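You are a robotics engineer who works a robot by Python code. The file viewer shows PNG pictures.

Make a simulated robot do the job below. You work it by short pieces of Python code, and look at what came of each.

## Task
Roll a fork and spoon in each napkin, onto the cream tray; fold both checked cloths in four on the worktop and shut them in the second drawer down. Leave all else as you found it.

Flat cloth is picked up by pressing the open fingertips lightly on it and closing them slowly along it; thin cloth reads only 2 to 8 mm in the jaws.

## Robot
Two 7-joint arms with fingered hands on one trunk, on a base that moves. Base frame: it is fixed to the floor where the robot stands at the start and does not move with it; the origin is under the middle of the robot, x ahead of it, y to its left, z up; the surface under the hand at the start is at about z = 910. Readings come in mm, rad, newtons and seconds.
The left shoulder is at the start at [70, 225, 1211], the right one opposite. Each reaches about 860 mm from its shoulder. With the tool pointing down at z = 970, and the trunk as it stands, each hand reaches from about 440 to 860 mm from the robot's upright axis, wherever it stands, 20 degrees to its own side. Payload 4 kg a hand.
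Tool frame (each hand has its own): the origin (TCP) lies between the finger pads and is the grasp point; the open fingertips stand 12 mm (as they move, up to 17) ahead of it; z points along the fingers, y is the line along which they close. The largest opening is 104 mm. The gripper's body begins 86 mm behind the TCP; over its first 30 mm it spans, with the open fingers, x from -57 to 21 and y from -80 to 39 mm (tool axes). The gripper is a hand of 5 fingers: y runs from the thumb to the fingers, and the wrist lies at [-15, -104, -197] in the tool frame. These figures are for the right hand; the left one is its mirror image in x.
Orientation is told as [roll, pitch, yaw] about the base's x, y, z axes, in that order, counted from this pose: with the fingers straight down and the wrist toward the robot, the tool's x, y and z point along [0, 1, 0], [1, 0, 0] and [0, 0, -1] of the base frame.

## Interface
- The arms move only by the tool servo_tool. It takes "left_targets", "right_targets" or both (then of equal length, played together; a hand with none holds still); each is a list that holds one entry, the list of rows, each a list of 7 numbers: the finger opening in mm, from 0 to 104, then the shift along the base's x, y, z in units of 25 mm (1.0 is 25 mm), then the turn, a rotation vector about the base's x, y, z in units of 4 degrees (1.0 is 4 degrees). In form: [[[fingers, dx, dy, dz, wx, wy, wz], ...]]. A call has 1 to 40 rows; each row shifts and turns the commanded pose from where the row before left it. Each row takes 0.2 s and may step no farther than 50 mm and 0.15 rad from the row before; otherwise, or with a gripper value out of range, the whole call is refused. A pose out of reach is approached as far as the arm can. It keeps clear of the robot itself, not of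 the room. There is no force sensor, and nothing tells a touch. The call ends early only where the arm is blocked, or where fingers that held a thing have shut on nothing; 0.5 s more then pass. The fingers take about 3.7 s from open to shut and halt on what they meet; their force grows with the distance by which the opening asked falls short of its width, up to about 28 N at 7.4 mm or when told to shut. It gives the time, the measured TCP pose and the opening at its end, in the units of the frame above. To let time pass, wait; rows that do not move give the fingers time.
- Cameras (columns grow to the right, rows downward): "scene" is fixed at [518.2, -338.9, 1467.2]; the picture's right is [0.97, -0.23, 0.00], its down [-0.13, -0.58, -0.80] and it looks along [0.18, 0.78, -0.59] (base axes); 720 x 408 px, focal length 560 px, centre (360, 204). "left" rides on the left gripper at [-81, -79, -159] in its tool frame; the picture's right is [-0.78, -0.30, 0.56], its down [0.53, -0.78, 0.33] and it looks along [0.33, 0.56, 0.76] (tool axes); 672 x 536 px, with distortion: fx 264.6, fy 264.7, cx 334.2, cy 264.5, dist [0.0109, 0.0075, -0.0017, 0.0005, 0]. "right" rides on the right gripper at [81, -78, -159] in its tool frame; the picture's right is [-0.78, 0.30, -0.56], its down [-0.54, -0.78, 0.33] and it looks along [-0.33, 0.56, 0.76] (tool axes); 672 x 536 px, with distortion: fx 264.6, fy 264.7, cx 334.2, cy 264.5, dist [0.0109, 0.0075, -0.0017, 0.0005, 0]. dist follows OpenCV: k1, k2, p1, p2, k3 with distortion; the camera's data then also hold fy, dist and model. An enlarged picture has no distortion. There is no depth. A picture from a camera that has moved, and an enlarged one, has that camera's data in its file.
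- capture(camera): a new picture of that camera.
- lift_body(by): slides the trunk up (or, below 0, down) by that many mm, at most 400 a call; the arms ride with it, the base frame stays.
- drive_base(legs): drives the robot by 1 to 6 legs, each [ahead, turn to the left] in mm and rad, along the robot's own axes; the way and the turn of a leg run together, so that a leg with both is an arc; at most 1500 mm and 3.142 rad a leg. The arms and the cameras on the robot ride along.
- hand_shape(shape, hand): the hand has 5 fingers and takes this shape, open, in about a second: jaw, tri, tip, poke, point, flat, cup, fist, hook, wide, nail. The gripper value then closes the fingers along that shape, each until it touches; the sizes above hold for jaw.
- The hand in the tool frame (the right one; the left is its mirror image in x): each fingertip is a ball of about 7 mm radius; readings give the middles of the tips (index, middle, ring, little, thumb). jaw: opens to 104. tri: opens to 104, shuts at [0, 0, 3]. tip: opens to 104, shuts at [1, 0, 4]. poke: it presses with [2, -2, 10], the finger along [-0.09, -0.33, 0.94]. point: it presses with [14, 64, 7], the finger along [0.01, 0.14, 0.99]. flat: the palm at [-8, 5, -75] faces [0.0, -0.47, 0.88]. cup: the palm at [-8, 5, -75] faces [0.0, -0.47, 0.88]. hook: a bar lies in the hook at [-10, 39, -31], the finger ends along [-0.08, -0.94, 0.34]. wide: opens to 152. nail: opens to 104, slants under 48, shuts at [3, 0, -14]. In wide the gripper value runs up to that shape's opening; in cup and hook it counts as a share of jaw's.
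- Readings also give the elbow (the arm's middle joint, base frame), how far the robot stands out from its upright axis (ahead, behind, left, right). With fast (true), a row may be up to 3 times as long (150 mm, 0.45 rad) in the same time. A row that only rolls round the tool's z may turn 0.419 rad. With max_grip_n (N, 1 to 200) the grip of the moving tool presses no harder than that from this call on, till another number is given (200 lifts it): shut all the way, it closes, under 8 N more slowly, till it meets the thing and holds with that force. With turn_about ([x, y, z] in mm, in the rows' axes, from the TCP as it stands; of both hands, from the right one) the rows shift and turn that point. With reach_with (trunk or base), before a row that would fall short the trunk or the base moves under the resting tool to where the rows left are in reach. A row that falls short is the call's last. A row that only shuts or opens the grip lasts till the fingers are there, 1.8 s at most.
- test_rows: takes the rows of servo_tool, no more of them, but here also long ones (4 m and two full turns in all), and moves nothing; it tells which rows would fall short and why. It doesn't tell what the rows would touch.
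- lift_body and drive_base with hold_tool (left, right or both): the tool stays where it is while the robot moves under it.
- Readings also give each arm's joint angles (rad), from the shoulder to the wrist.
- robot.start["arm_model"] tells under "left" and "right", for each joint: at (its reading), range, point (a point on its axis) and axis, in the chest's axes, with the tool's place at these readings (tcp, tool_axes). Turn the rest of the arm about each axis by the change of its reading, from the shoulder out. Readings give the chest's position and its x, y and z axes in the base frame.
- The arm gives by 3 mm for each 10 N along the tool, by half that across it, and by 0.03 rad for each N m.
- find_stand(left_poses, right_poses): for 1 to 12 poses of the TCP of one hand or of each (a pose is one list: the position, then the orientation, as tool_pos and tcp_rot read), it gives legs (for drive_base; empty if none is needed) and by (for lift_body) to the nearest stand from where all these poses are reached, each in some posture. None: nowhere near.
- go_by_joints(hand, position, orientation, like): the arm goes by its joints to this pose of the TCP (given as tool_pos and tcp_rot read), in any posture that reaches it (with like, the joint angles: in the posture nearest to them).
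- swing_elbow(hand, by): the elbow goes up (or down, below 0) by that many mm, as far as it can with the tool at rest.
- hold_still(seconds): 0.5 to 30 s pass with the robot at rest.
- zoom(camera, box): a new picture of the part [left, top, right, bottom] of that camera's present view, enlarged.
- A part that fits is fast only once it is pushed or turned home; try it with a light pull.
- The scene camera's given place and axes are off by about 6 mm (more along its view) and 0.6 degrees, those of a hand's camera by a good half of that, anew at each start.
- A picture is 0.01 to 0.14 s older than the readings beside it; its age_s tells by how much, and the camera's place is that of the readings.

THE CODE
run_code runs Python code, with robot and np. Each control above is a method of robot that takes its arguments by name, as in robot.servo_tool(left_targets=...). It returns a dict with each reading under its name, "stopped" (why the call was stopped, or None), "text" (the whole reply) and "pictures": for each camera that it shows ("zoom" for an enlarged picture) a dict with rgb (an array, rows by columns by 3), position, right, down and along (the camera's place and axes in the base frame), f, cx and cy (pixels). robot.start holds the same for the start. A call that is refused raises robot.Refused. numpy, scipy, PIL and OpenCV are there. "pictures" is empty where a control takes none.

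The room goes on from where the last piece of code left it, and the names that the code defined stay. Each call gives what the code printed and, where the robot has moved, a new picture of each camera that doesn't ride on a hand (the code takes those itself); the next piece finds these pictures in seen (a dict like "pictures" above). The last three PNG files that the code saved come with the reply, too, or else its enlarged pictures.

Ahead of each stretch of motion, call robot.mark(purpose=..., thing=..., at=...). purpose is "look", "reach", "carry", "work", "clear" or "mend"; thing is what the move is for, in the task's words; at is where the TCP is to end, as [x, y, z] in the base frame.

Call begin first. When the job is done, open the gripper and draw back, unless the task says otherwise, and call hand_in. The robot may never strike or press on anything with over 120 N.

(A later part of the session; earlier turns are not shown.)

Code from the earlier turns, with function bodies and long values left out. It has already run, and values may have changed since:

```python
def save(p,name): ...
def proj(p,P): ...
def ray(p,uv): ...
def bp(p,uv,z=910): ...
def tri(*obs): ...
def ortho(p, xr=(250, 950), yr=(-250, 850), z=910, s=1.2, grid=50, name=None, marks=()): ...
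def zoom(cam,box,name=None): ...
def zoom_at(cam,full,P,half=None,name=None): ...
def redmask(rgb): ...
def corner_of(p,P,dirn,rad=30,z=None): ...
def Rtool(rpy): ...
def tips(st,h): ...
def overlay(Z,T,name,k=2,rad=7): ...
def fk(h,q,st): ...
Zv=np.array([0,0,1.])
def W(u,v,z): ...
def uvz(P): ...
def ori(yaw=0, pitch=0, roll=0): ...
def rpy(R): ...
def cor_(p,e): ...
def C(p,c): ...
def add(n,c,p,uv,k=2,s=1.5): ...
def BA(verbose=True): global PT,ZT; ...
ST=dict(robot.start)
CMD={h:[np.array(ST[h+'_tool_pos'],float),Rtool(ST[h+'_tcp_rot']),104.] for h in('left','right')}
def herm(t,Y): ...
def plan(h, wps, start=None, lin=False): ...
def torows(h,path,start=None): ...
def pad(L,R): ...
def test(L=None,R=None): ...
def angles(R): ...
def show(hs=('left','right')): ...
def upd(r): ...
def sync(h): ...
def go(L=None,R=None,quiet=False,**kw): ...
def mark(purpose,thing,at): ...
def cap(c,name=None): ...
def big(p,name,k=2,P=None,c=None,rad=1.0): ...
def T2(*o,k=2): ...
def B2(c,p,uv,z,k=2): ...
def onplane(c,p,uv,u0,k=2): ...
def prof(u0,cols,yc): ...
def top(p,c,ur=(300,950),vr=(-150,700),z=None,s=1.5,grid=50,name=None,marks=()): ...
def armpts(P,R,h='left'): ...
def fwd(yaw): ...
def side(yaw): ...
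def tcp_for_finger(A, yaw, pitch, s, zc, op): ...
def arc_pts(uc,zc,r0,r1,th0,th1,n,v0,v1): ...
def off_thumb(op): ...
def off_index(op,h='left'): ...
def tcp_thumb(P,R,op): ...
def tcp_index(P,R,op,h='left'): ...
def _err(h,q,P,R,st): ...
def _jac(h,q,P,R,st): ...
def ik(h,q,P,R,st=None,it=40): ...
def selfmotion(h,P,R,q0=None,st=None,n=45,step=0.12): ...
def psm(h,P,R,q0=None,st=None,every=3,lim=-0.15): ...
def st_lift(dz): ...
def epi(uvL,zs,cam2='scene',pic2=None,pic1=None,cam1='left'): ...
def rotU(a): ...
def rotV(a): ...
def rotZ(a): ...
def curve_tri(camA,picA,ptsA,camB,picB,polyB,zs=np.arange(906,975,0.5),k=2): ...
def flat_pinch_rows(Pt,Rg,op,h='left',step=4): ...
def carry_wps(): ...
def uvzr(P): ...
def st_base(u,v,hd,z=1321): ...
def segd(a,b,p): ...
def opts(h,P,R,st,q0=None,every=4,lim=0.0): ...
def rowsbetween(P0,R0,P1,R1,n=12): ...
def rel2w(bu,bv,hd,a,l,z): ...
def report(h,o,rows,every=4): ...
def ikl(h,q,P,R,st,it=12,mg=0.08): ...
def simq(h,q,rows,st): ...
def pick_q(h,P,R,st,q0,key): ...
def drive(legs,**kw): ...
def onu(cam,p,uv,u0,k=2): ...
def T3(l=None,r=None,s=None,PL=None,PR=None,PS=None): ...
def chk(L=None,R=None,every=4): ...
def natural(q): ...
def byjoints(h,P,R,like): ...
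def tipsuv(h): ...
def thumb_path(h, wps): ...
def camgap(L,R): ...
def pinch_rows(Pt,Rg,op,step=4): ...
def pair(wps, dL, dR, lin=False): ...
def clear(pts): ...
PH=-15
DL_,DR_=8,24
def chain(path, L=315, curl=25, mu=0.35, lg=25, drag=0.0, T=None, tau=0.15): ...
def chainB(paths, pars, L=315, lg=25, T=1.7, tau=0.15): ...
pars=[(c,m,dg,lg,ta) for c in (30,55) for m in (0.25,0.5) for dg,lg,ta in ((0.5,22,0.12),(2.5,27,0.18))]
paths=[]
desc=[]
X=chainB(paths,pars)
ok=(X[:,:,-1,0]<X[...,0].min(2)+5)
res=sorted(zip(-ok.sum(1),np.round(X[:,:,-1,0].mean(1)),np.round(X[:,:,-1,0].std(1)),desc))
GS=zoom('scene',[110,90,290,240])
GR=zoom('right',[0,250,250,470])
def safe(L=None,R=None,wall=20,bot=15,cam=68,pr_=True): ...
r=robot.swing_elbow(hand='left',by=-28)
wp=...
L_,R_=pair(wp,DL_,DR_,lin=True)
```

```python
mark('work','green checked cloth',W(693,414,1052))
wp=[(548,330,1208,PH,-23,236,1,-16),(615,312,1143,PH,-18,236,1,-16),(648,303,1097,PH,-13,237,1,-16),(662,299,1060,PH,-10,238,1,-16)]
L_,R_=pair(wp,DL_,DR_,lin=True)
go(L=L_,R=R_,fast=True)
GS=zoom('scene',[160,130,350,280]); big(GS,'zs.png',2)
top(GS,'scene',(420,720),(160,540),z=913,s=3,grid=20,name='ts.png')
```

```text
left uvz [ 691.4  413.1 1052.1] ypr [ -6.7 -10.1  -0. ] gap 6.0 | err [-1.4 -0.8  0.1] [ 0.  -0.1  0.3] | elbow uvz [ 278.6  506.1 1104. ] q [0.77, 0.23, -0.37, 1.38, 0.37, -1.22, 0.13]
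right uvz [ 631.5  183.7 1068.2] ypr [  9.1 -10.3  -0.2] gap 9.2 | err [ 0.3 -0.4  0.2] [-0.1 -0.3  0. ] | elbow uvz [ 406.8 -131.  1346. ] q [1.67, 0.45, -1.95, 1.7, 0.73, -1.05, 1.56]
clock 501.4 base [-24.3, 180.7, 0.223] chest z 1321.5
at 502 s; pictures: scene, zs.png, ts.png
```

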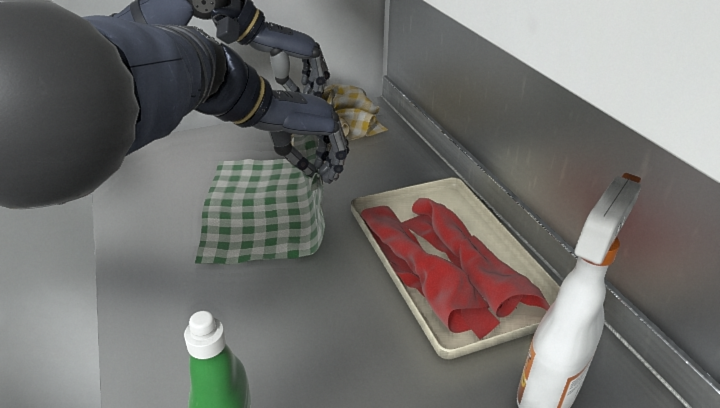

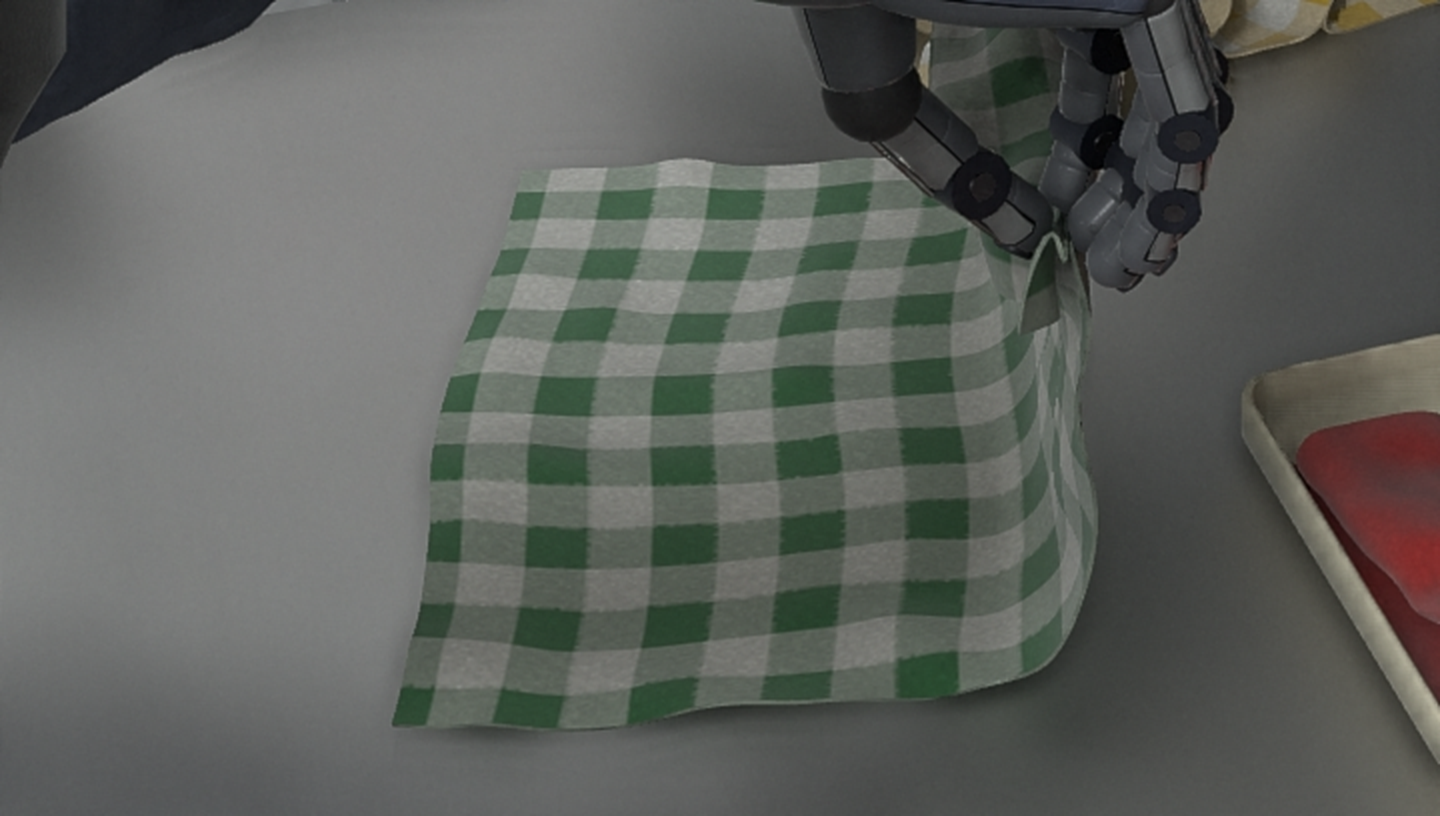

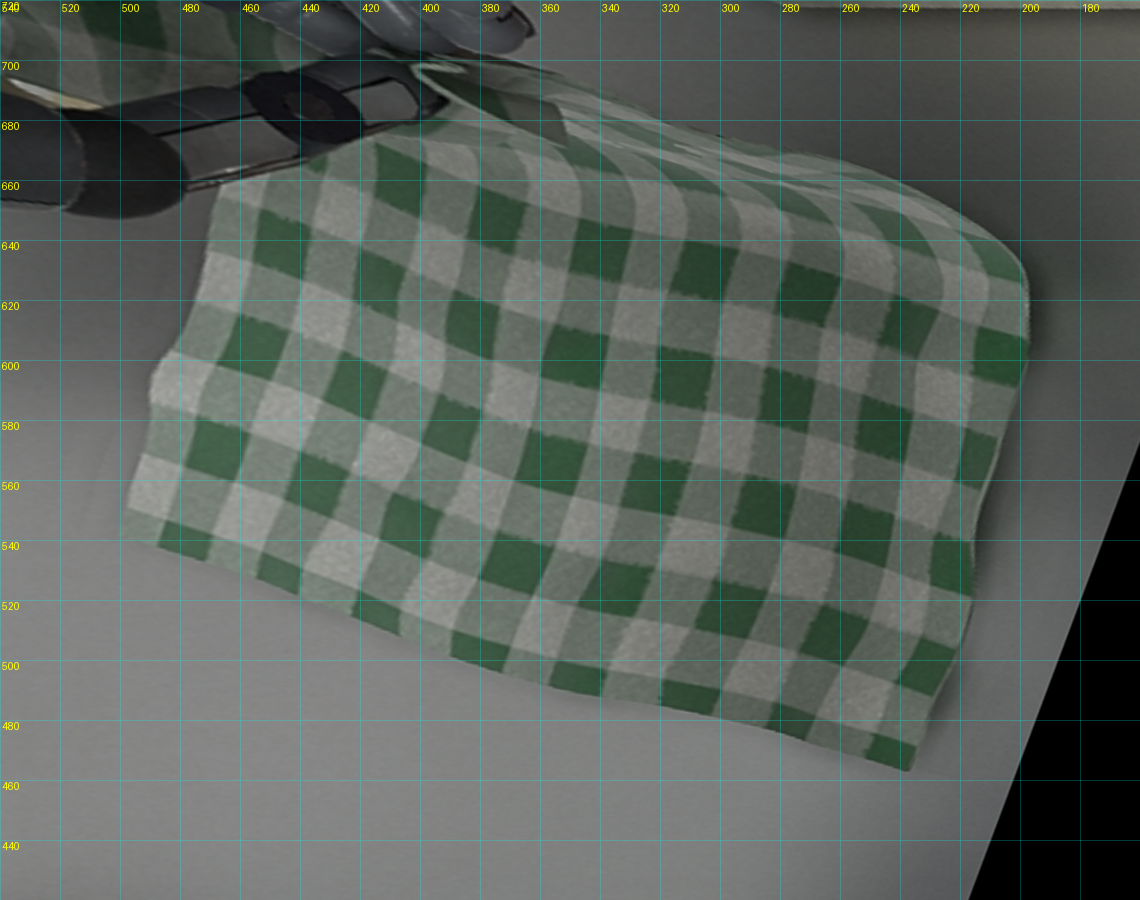

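```python
PH=-16.6; f_=fwd(PH); l_=np.cross(Zv,f_)
FR=W(463,237,0)+186*f_+21*l_; FL=W(542,501,0)+186*f_-16*l_
def arcw(F,r,yaw,spec):
    return [(F-f_*r*np.sin(np.radians(a))+Zv*(920+r*np.cos(np.radians(a))),ori(yaw,pt),0,n) for a,pt,n in spec]
specR=[(28,-4,3),(52,5,3),(72,12,3)]; specL=[(28,-4,3),(51,5,3),(70,12,3)]
R_=plan('right',arcw(FR,140,6,specR)); L_=plan('left',arcw(FL,125,-10,specL))
print(np.round([np.linalg.norm(a[0]-b[0]) for a,b in zip(L_,R_)]),uvz(L_[-1][0]),uvz(R_[-1][0]))
safe(L_,R_)
mark('work','green checked cloth',L_[-1][0])
go(L=L_,R=R_)
pl=cap('left'); pr=cap('right'); big(pl,'l.png',2); big(pr,'r.png',2)
GS=zoom('scene',[160,130,350,280]); big(GS,'zs.png',2)
```

```text
[239. 239. 239. 239. 239. 239. 239. 239. 239.] [603.1 466.1 962.8] [519.6 242.  963.3]
[('left', array([496.,  50., 136.]), np.float64(0.0), np.float64(0.54), array([ 250.,  539., 1092.])), ('right', array([104., 385., 325.]), np.float64(0.0), np.float64(0.62), array([ 419.,  -65., 1293.]))] cam 108
left uvz [601.6 465.3 963. ] ypr [-9.8 11.8  0.3] gap 6.0 | err [-1.6 -0.8  0.2] [ 0.3 -0.2  0.2] | elbow uvz [ 248.5  539.1 1090. ] q [0.68, 0.35, -0.38, 1.37, 0.52, -1.47, 0.03]
right uvz [520.7 242.3 963.2] ypr [ 6.1 11.6  0. ] gap 9.2 | err [ 1.   0.2 -0.1] [ 0.1 -0.4  0.1] | elbow uvz [ 419.2  -65.  1292. ] q [1.5, 0.25, -1.93, 1.62, 1.0, -1.16, 1.58]
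clock 504.2 base [-24.3, 180.7, 0.223] chest z 1321.1
at 504 s; pictures: scene, l.png, r.png, zs.png
```

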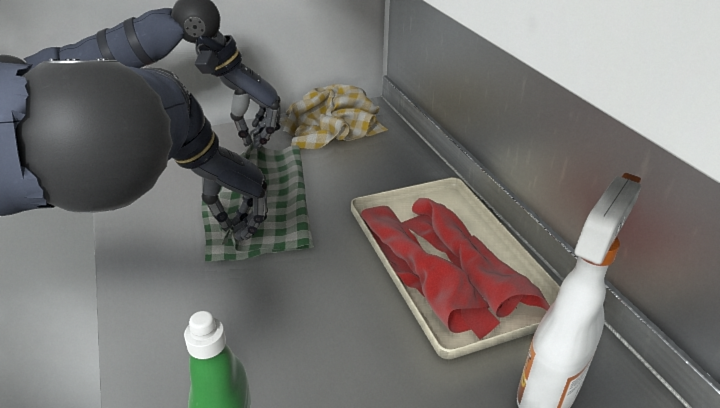

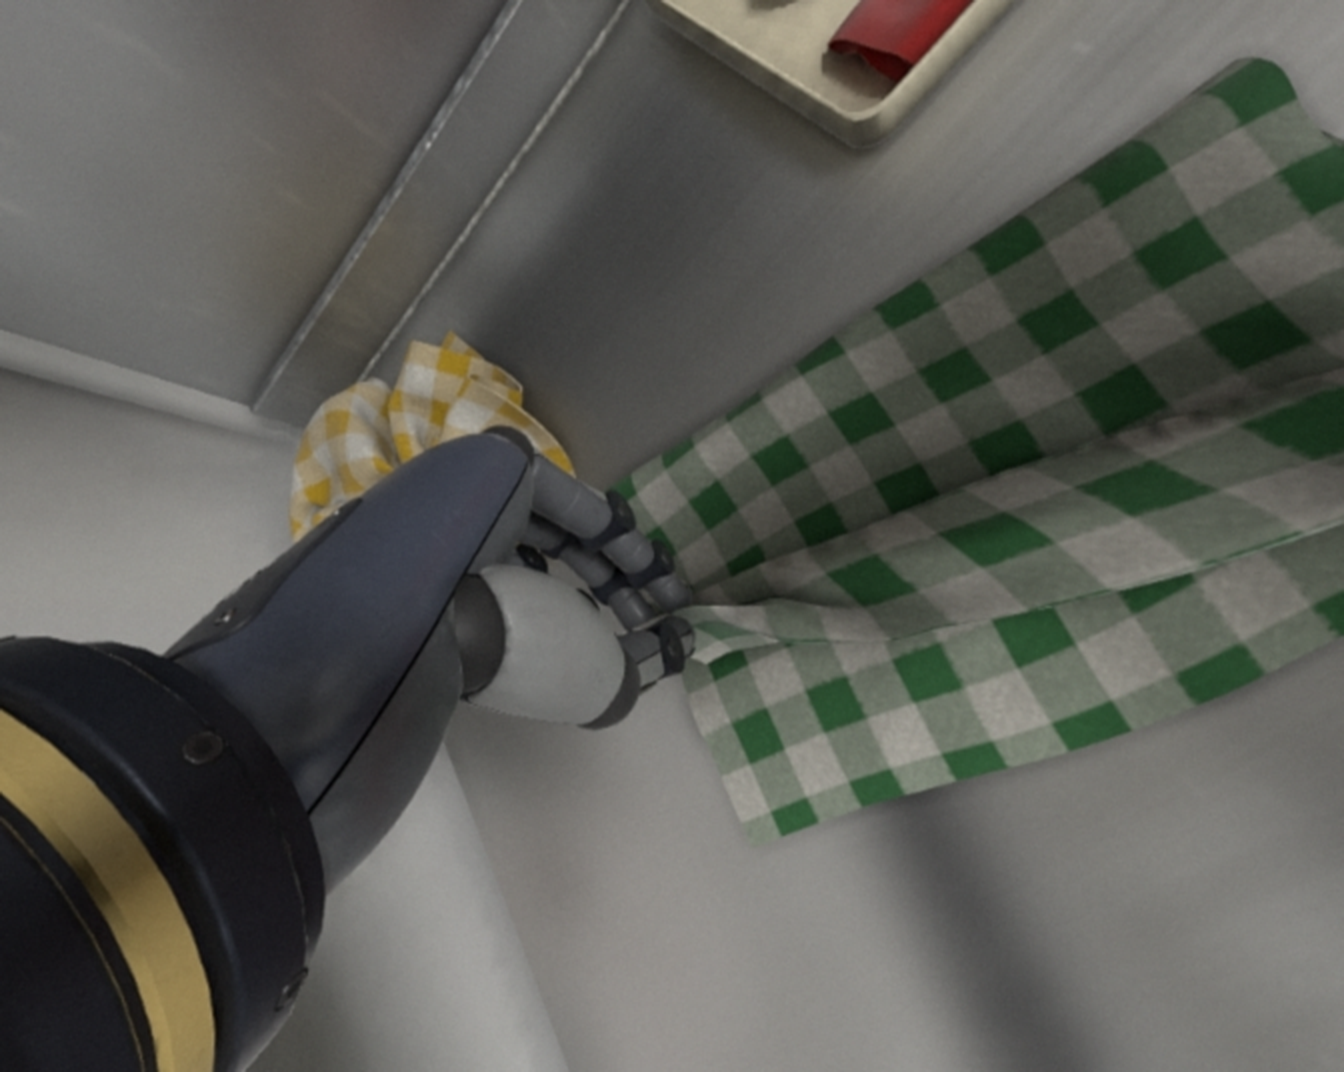

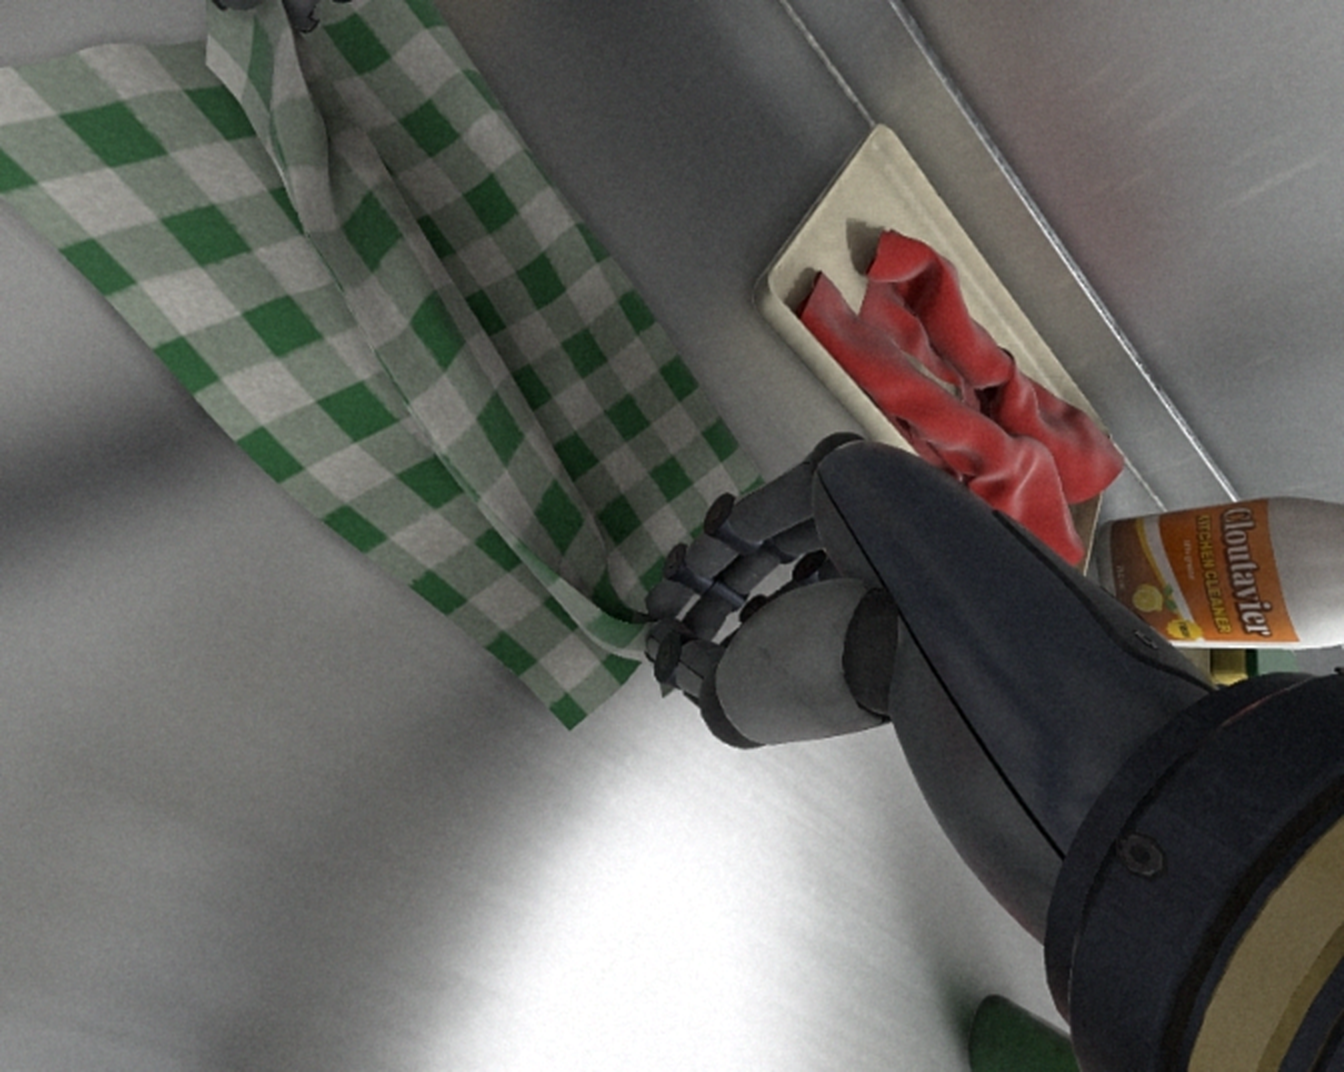

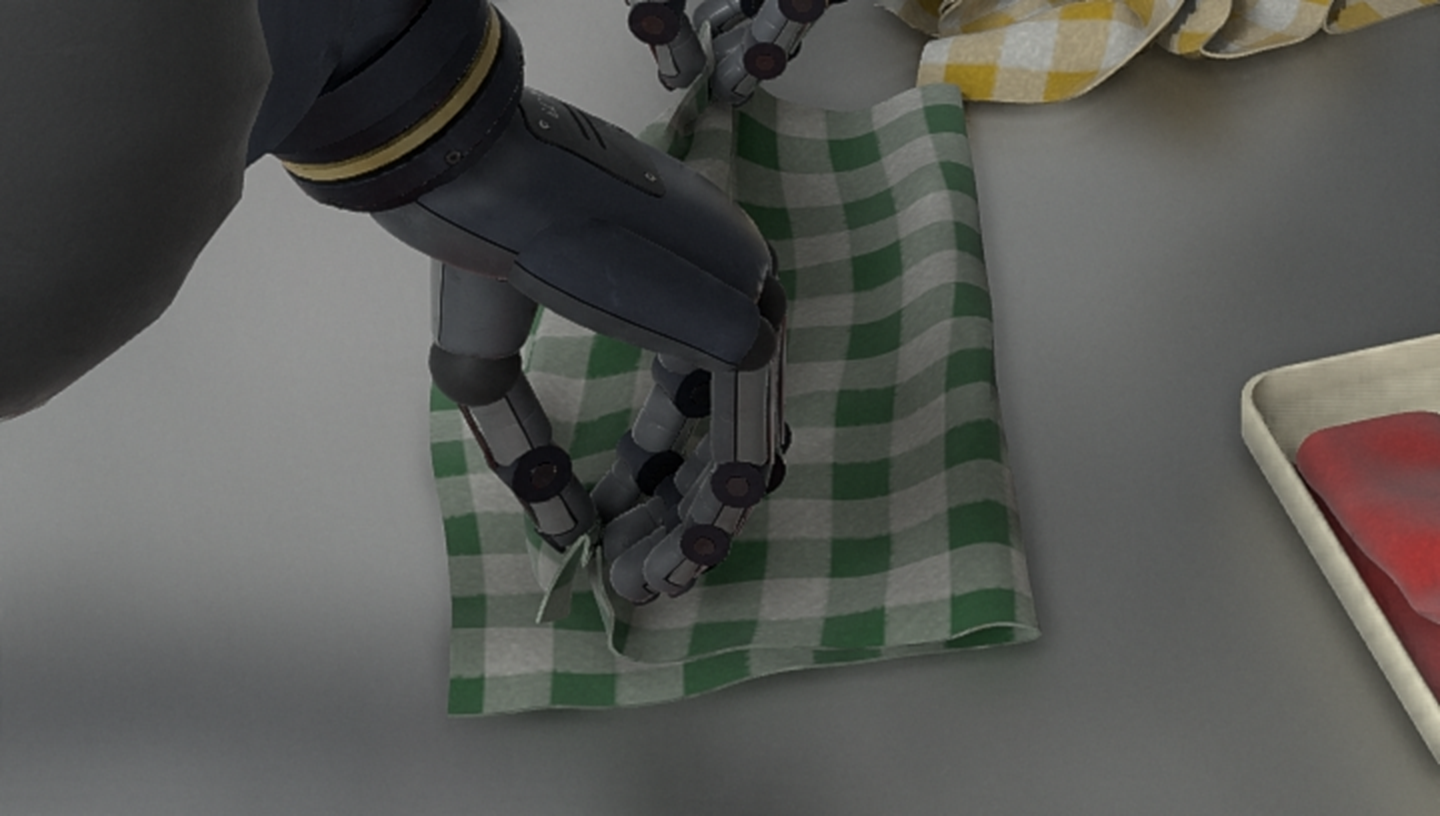

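```python
top(GS,'scene',(440,740),(160,540),z=914,s=3,grid=20,name='ts.png')
top(pl,'left',(440,740),(160,540),z=914,s=3,grid=20,name='tl.png')
top(pr,'right',(440,740),(160,540),z=914,s=3,grid=20,name='tr.png')
```

```text
at 504 s; pictures: ts.png, tl.png, tr.png
```

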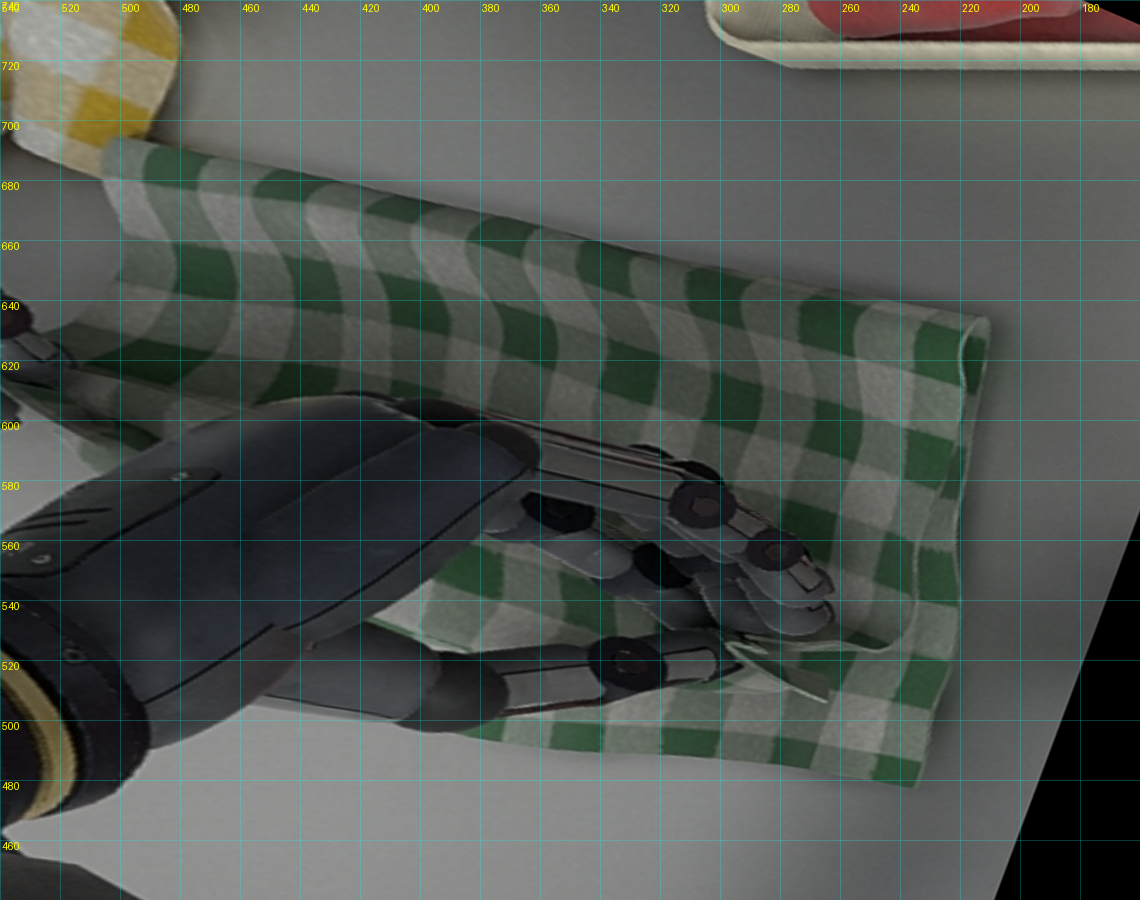

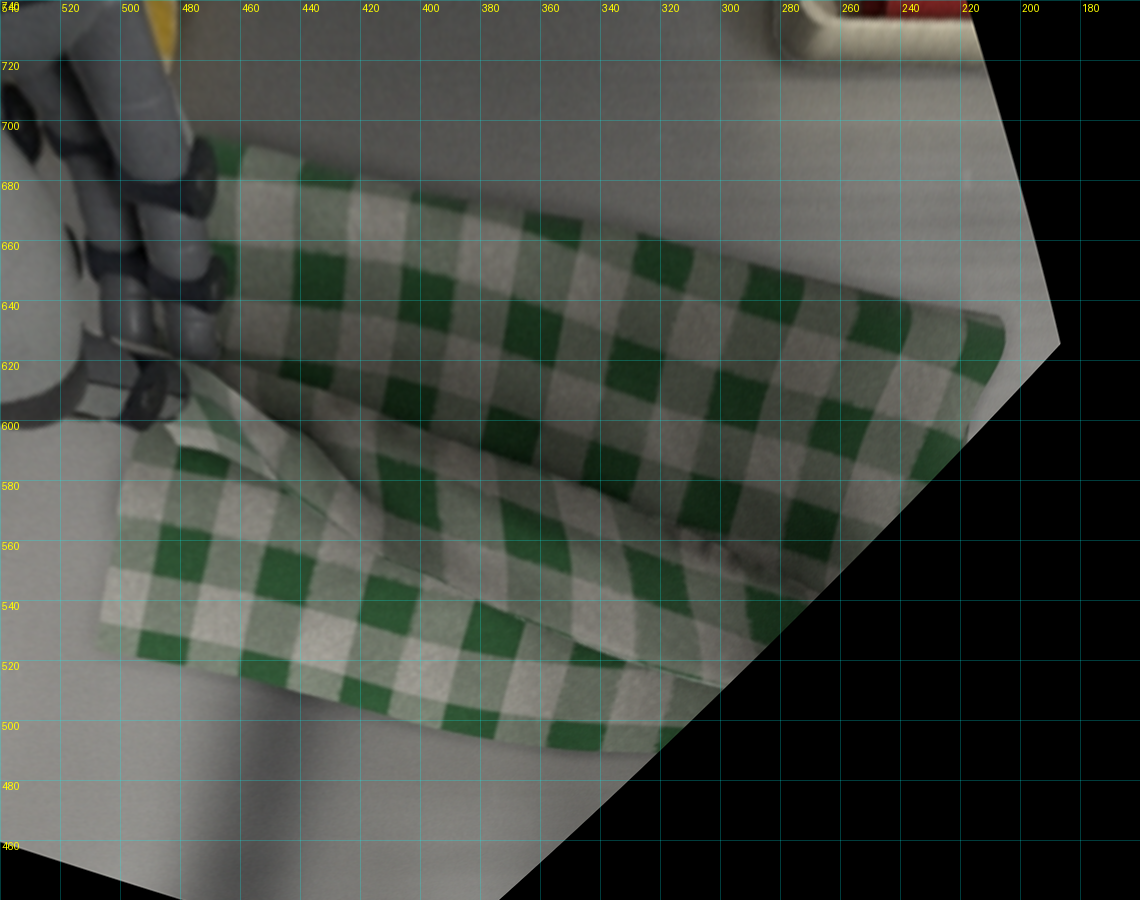

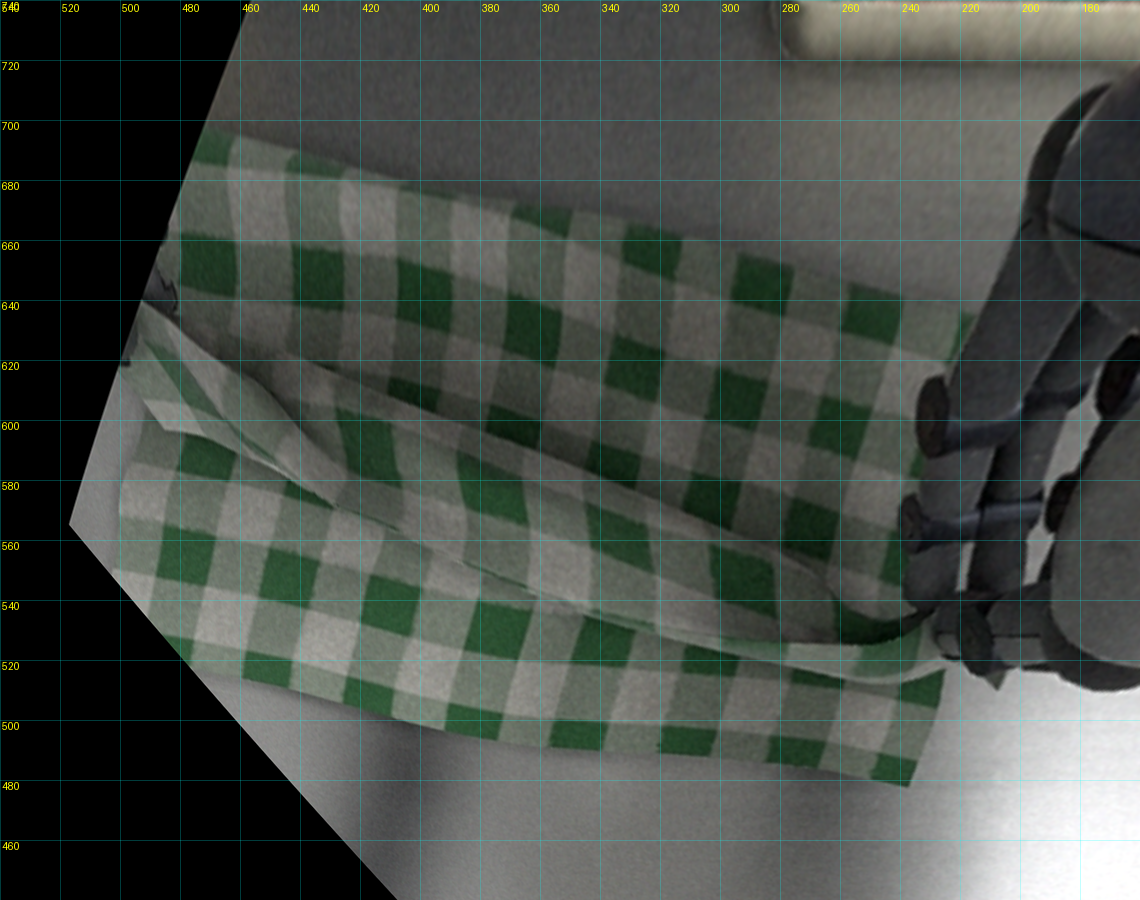

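```python
import inspect
show()
```

```text
left uvz [601.6 465.3 963. ] ypr [-9.8 11.8  0.3] gap 6.0 | err [-1.6 -0.8  0.2] [ 0.3 -0.2  0.2] | elbow uvz [ 248.5  539.1 1090. ] q [0.68, 0.35, -0.38, 1.37, 0.52, -1.47, 0.03]
right uvz [520.7 242.3 963.2] ypr [ 6.1 11.6  0. ] gap 9.2 | err [ 1.   0.2 -0.1] [ 0.1 -0.4  0.1] | elbow uvz [ 419.2  -65.  1292. ] q [1.5, 0.25, -1.93, 1.62, 1.0, -1.16, 1.58]
clock 504.2 base [-24.3, 180.7, 0.223] chest z 1321.1
at 504 s; pictures: none, as the robot has not moved
```

```python
GS=cap('scene');GL=cap('left');GR=cap('right')
big(GS,'s.png',2);big(GL,'l.png',2);big(GR,'r.png',2)
```

```text
at 504 s; pictures: s.png, l.png, r.png
```

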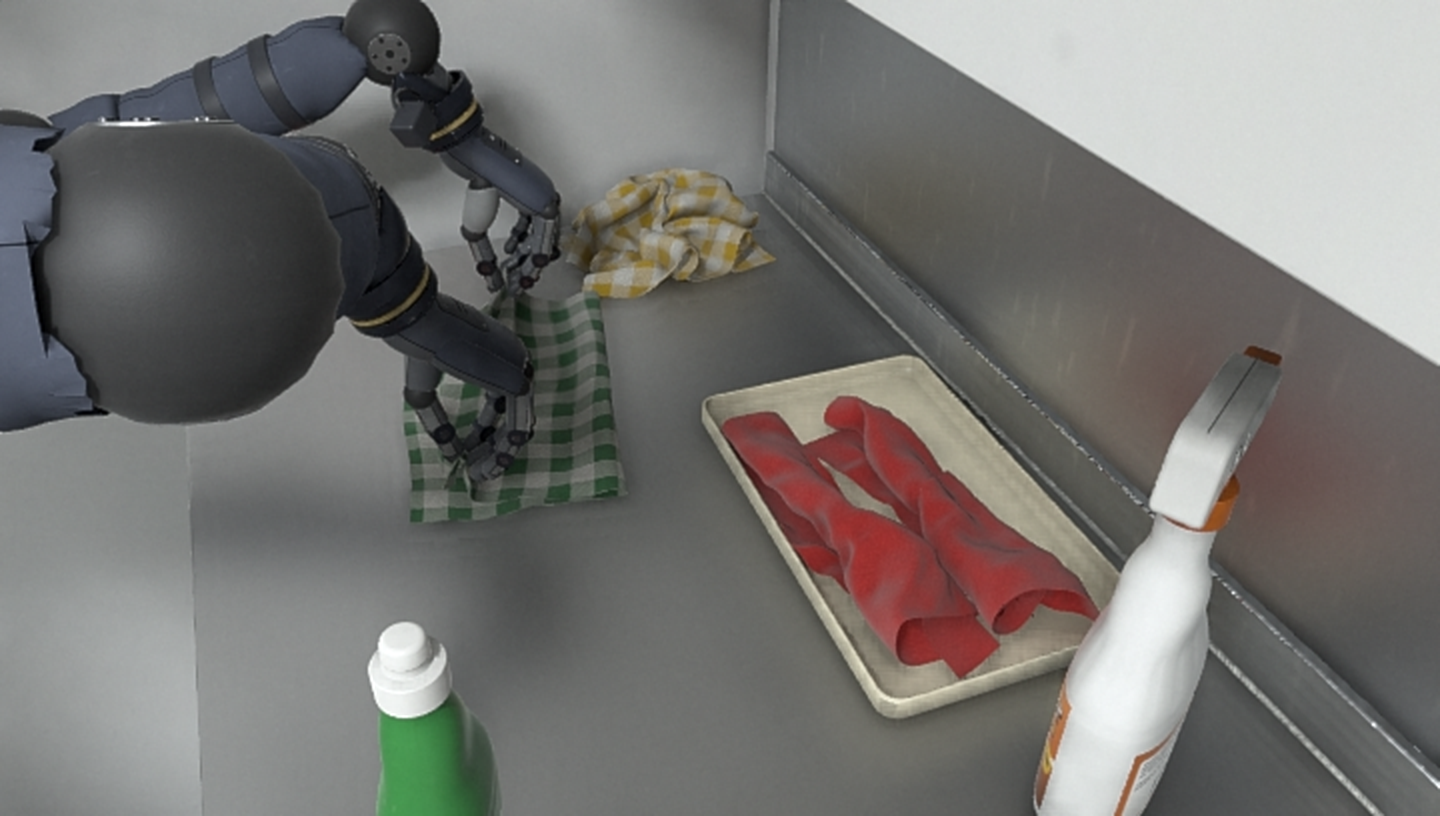

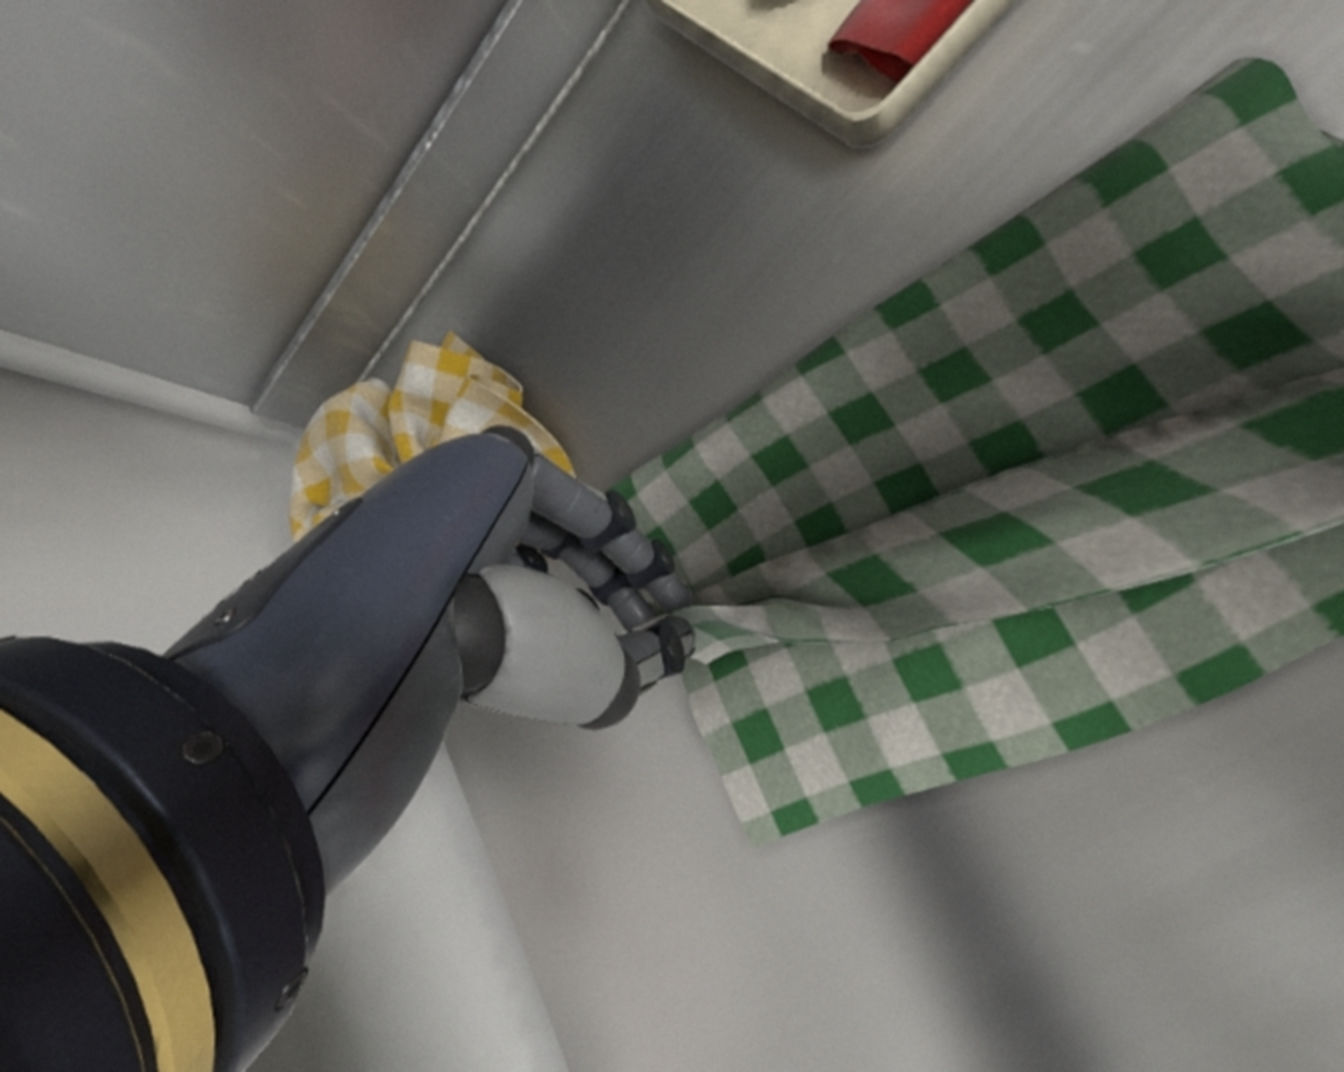

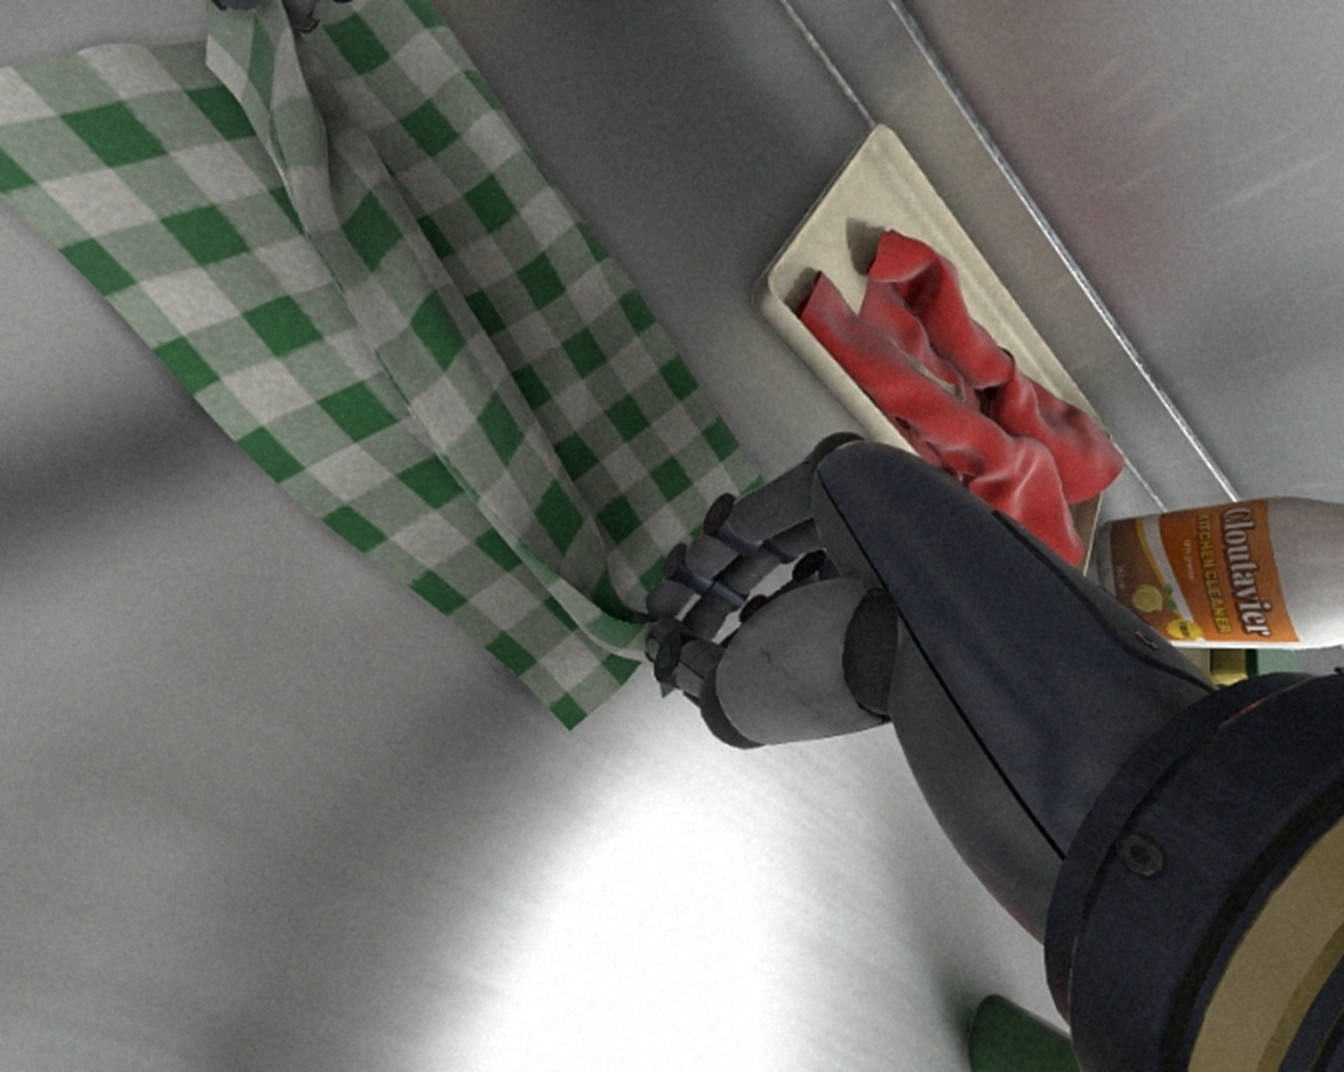

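```python
top(GL,'left',(430,760),(170,560),z=913,s=3,grid=50,name='a.png')
top(GR,'right',(430,760),(170,560),z=913,s=3,grid=50,name='b.png')
zz=zoom('scene',(190,120,330,270),'c.png')
```

```text
at 504 s; pictures: a.png, b.png, c.png
```

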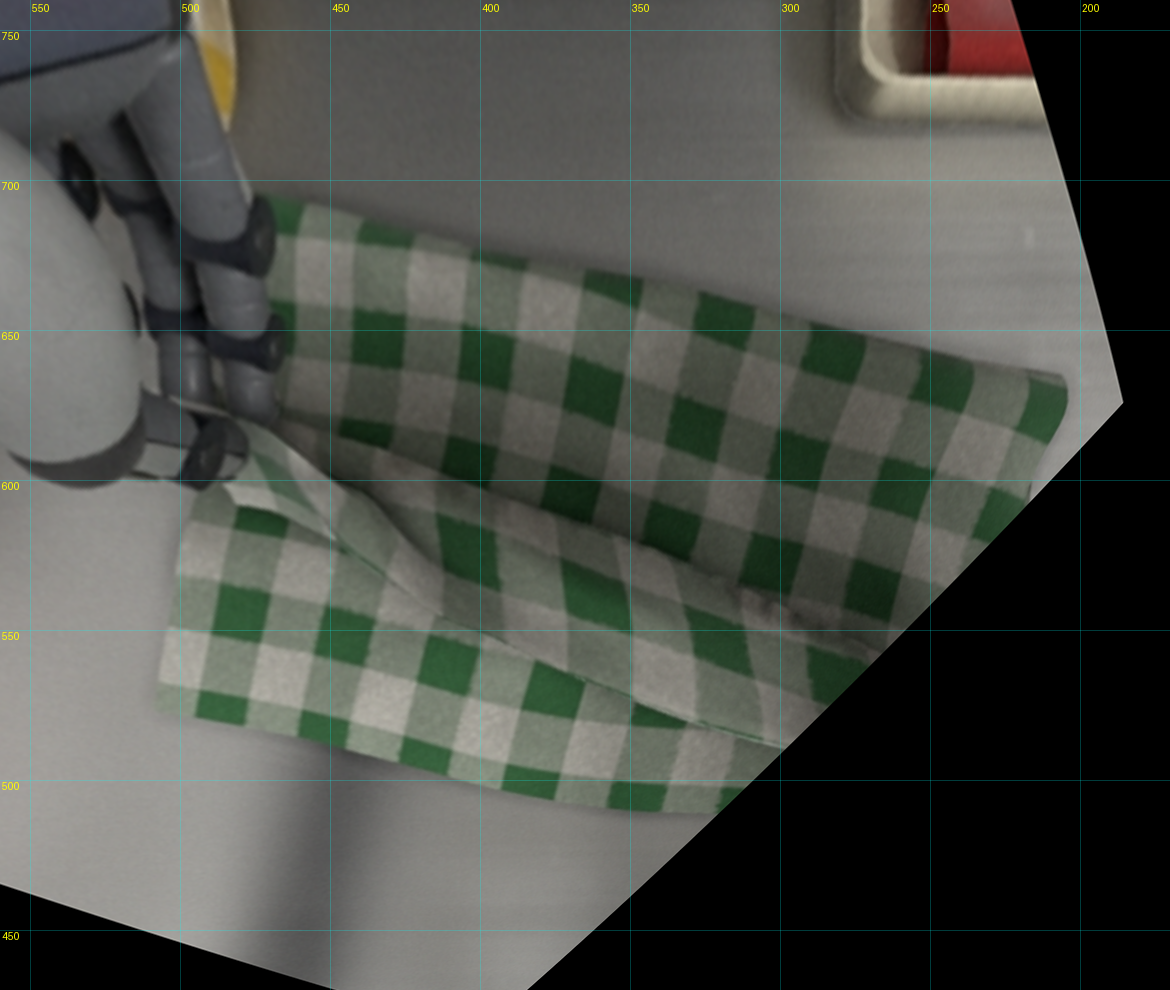

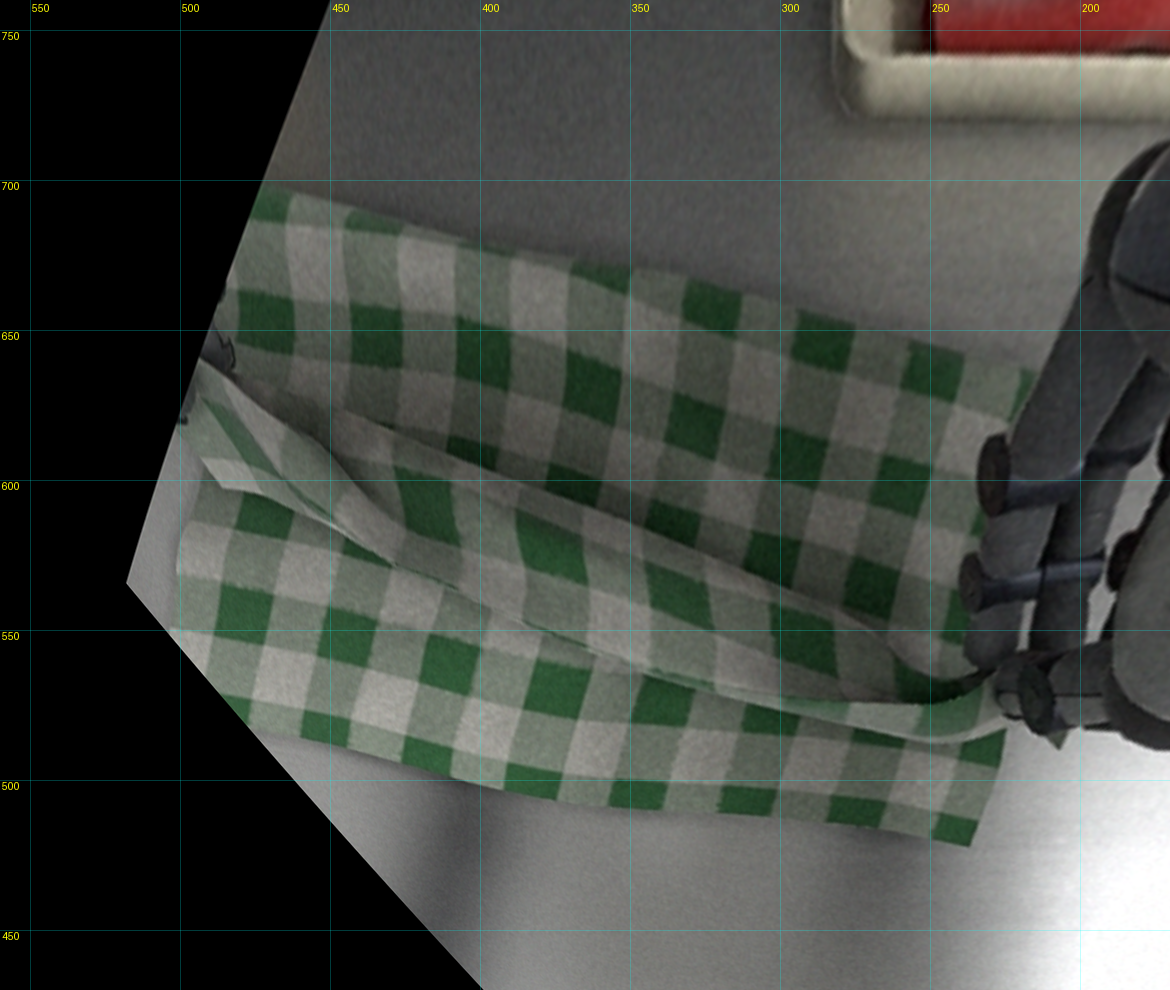

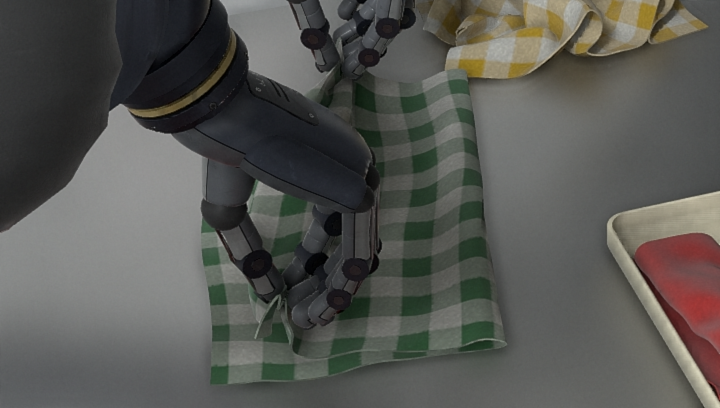

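```python
PHI=-9.5; B0=np.array([478.,237.])
def cs(s,t,z,o=None,phi=None):
    o=B0 if o is None else o; a=np.radians(PHI if phi is None else phi)
    return W(o[0]+s*np.cos(a)-t*np.sin(a),o[1]+s*np.sin(a)+t*np.cos(a),z)
def sc(P,o=None,phi=None):
    o=B0 if o is None else o; a=np.radians(PHI if phi is None else phi); x=uvzr(P); d=x[:2]-o
    return np.round([d[0]*np.cos(a)+d[1]*np.sin(a),-d[0]*np.sin(a)+d[1]*np.cos(a),x[2]],1)
print(sc(CMD['left'][0]),sc(CMD['right'][0]))
RL=ori(-6,8); RR=ori(10,8)
L=plan('left',[(cs(132,251,1008),RL,0,3),(cs(178,256,1040),RL,0,2),(cs(200,257,1030),RL,0,2)])
R=plan('right',[(cs(108,16,1022),RR,0,3),(cs(168,19,1056),RR,0,2),(cs(196,20,1041),RR,0,2)])
print([round(np.linalg.norm(a[0]-b[0])) for a,b in zip(L,R)])
safe(L,R); chk(L,R,3); test(L,R)
```

```text
[ 85.6 246.6 962.8] [ 40.2  11.8 963.3]
[238, 237, 237, 237, 238, 237, 237]
[('left', array([516.,  53., 151.]), np.float64(0.0), np.float64(0.54), array([ 338.,  492., 1184.])), ('right', array([109., 388., 331.]), np.float64(0.0), np.float64(0.6), array([ 422.,  -47., 1319.]))] cam 101
left
  tcp [ 650.  463. 1008.] elb [ 284.  526. 1119.] wr [ 576.  486. 1218.] q [ 0.8  0.3 -0.4  1.3  0.5 -1.4  0.1] m 0.56 j6 e 0.000 gaps [522.  64. 151.]
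  tcp [ 710.  458. 1035.] elb [ 334.  497. 1177.] wr [ 636.  481. 1245.] q [ 1.1  0.2 -0.4  0.9  0.5 -1.3 -0. ] m 0.59 j2 e 0.000 gaps [519.  93. 209.]
  tcp [ 718.  457. 1030.] elb [ 338.  492. 1184.] wr [ 644.  480. 1240.] q [ 1.1  0.2 -0.4  0.8  0.5 -1.3 -0. ] m 0.58 j2 e 0.000 gaps [516.  98. 216.]
right
  tcp [ 587.  235. 1022.] elb [ 420.  -74. 1323.] wr [ 515.  207. 1232.] q [ 1.6  0.3 -1.9  1.5  1.1 -1.1  1.3] m 0.68 j2 e 0.000 gaps [132. 399. 355.]
  tcp [ 665.  226. 1048.] elb [ 422.  -53. 1325.] wr [ 593.  198. 1258.] q [ 1.6  0.2 -1.8  1.2  1.3 -1.   1. ] m 0.61 j2 e 0.000 gaps [136. 408. 357.]
  tcp [ 675.  224. 1041.] elb [ 422.  -47. 1319.] wr [ 602.  196. 1251.] q [ 1.6  0.2 -1.8  1.1  1.3 -1.   1. ] m 0.60 j2 e 0.000 gaps [131. 410. 351.]
every row is in reach
at 504 s; pictures: scene
```

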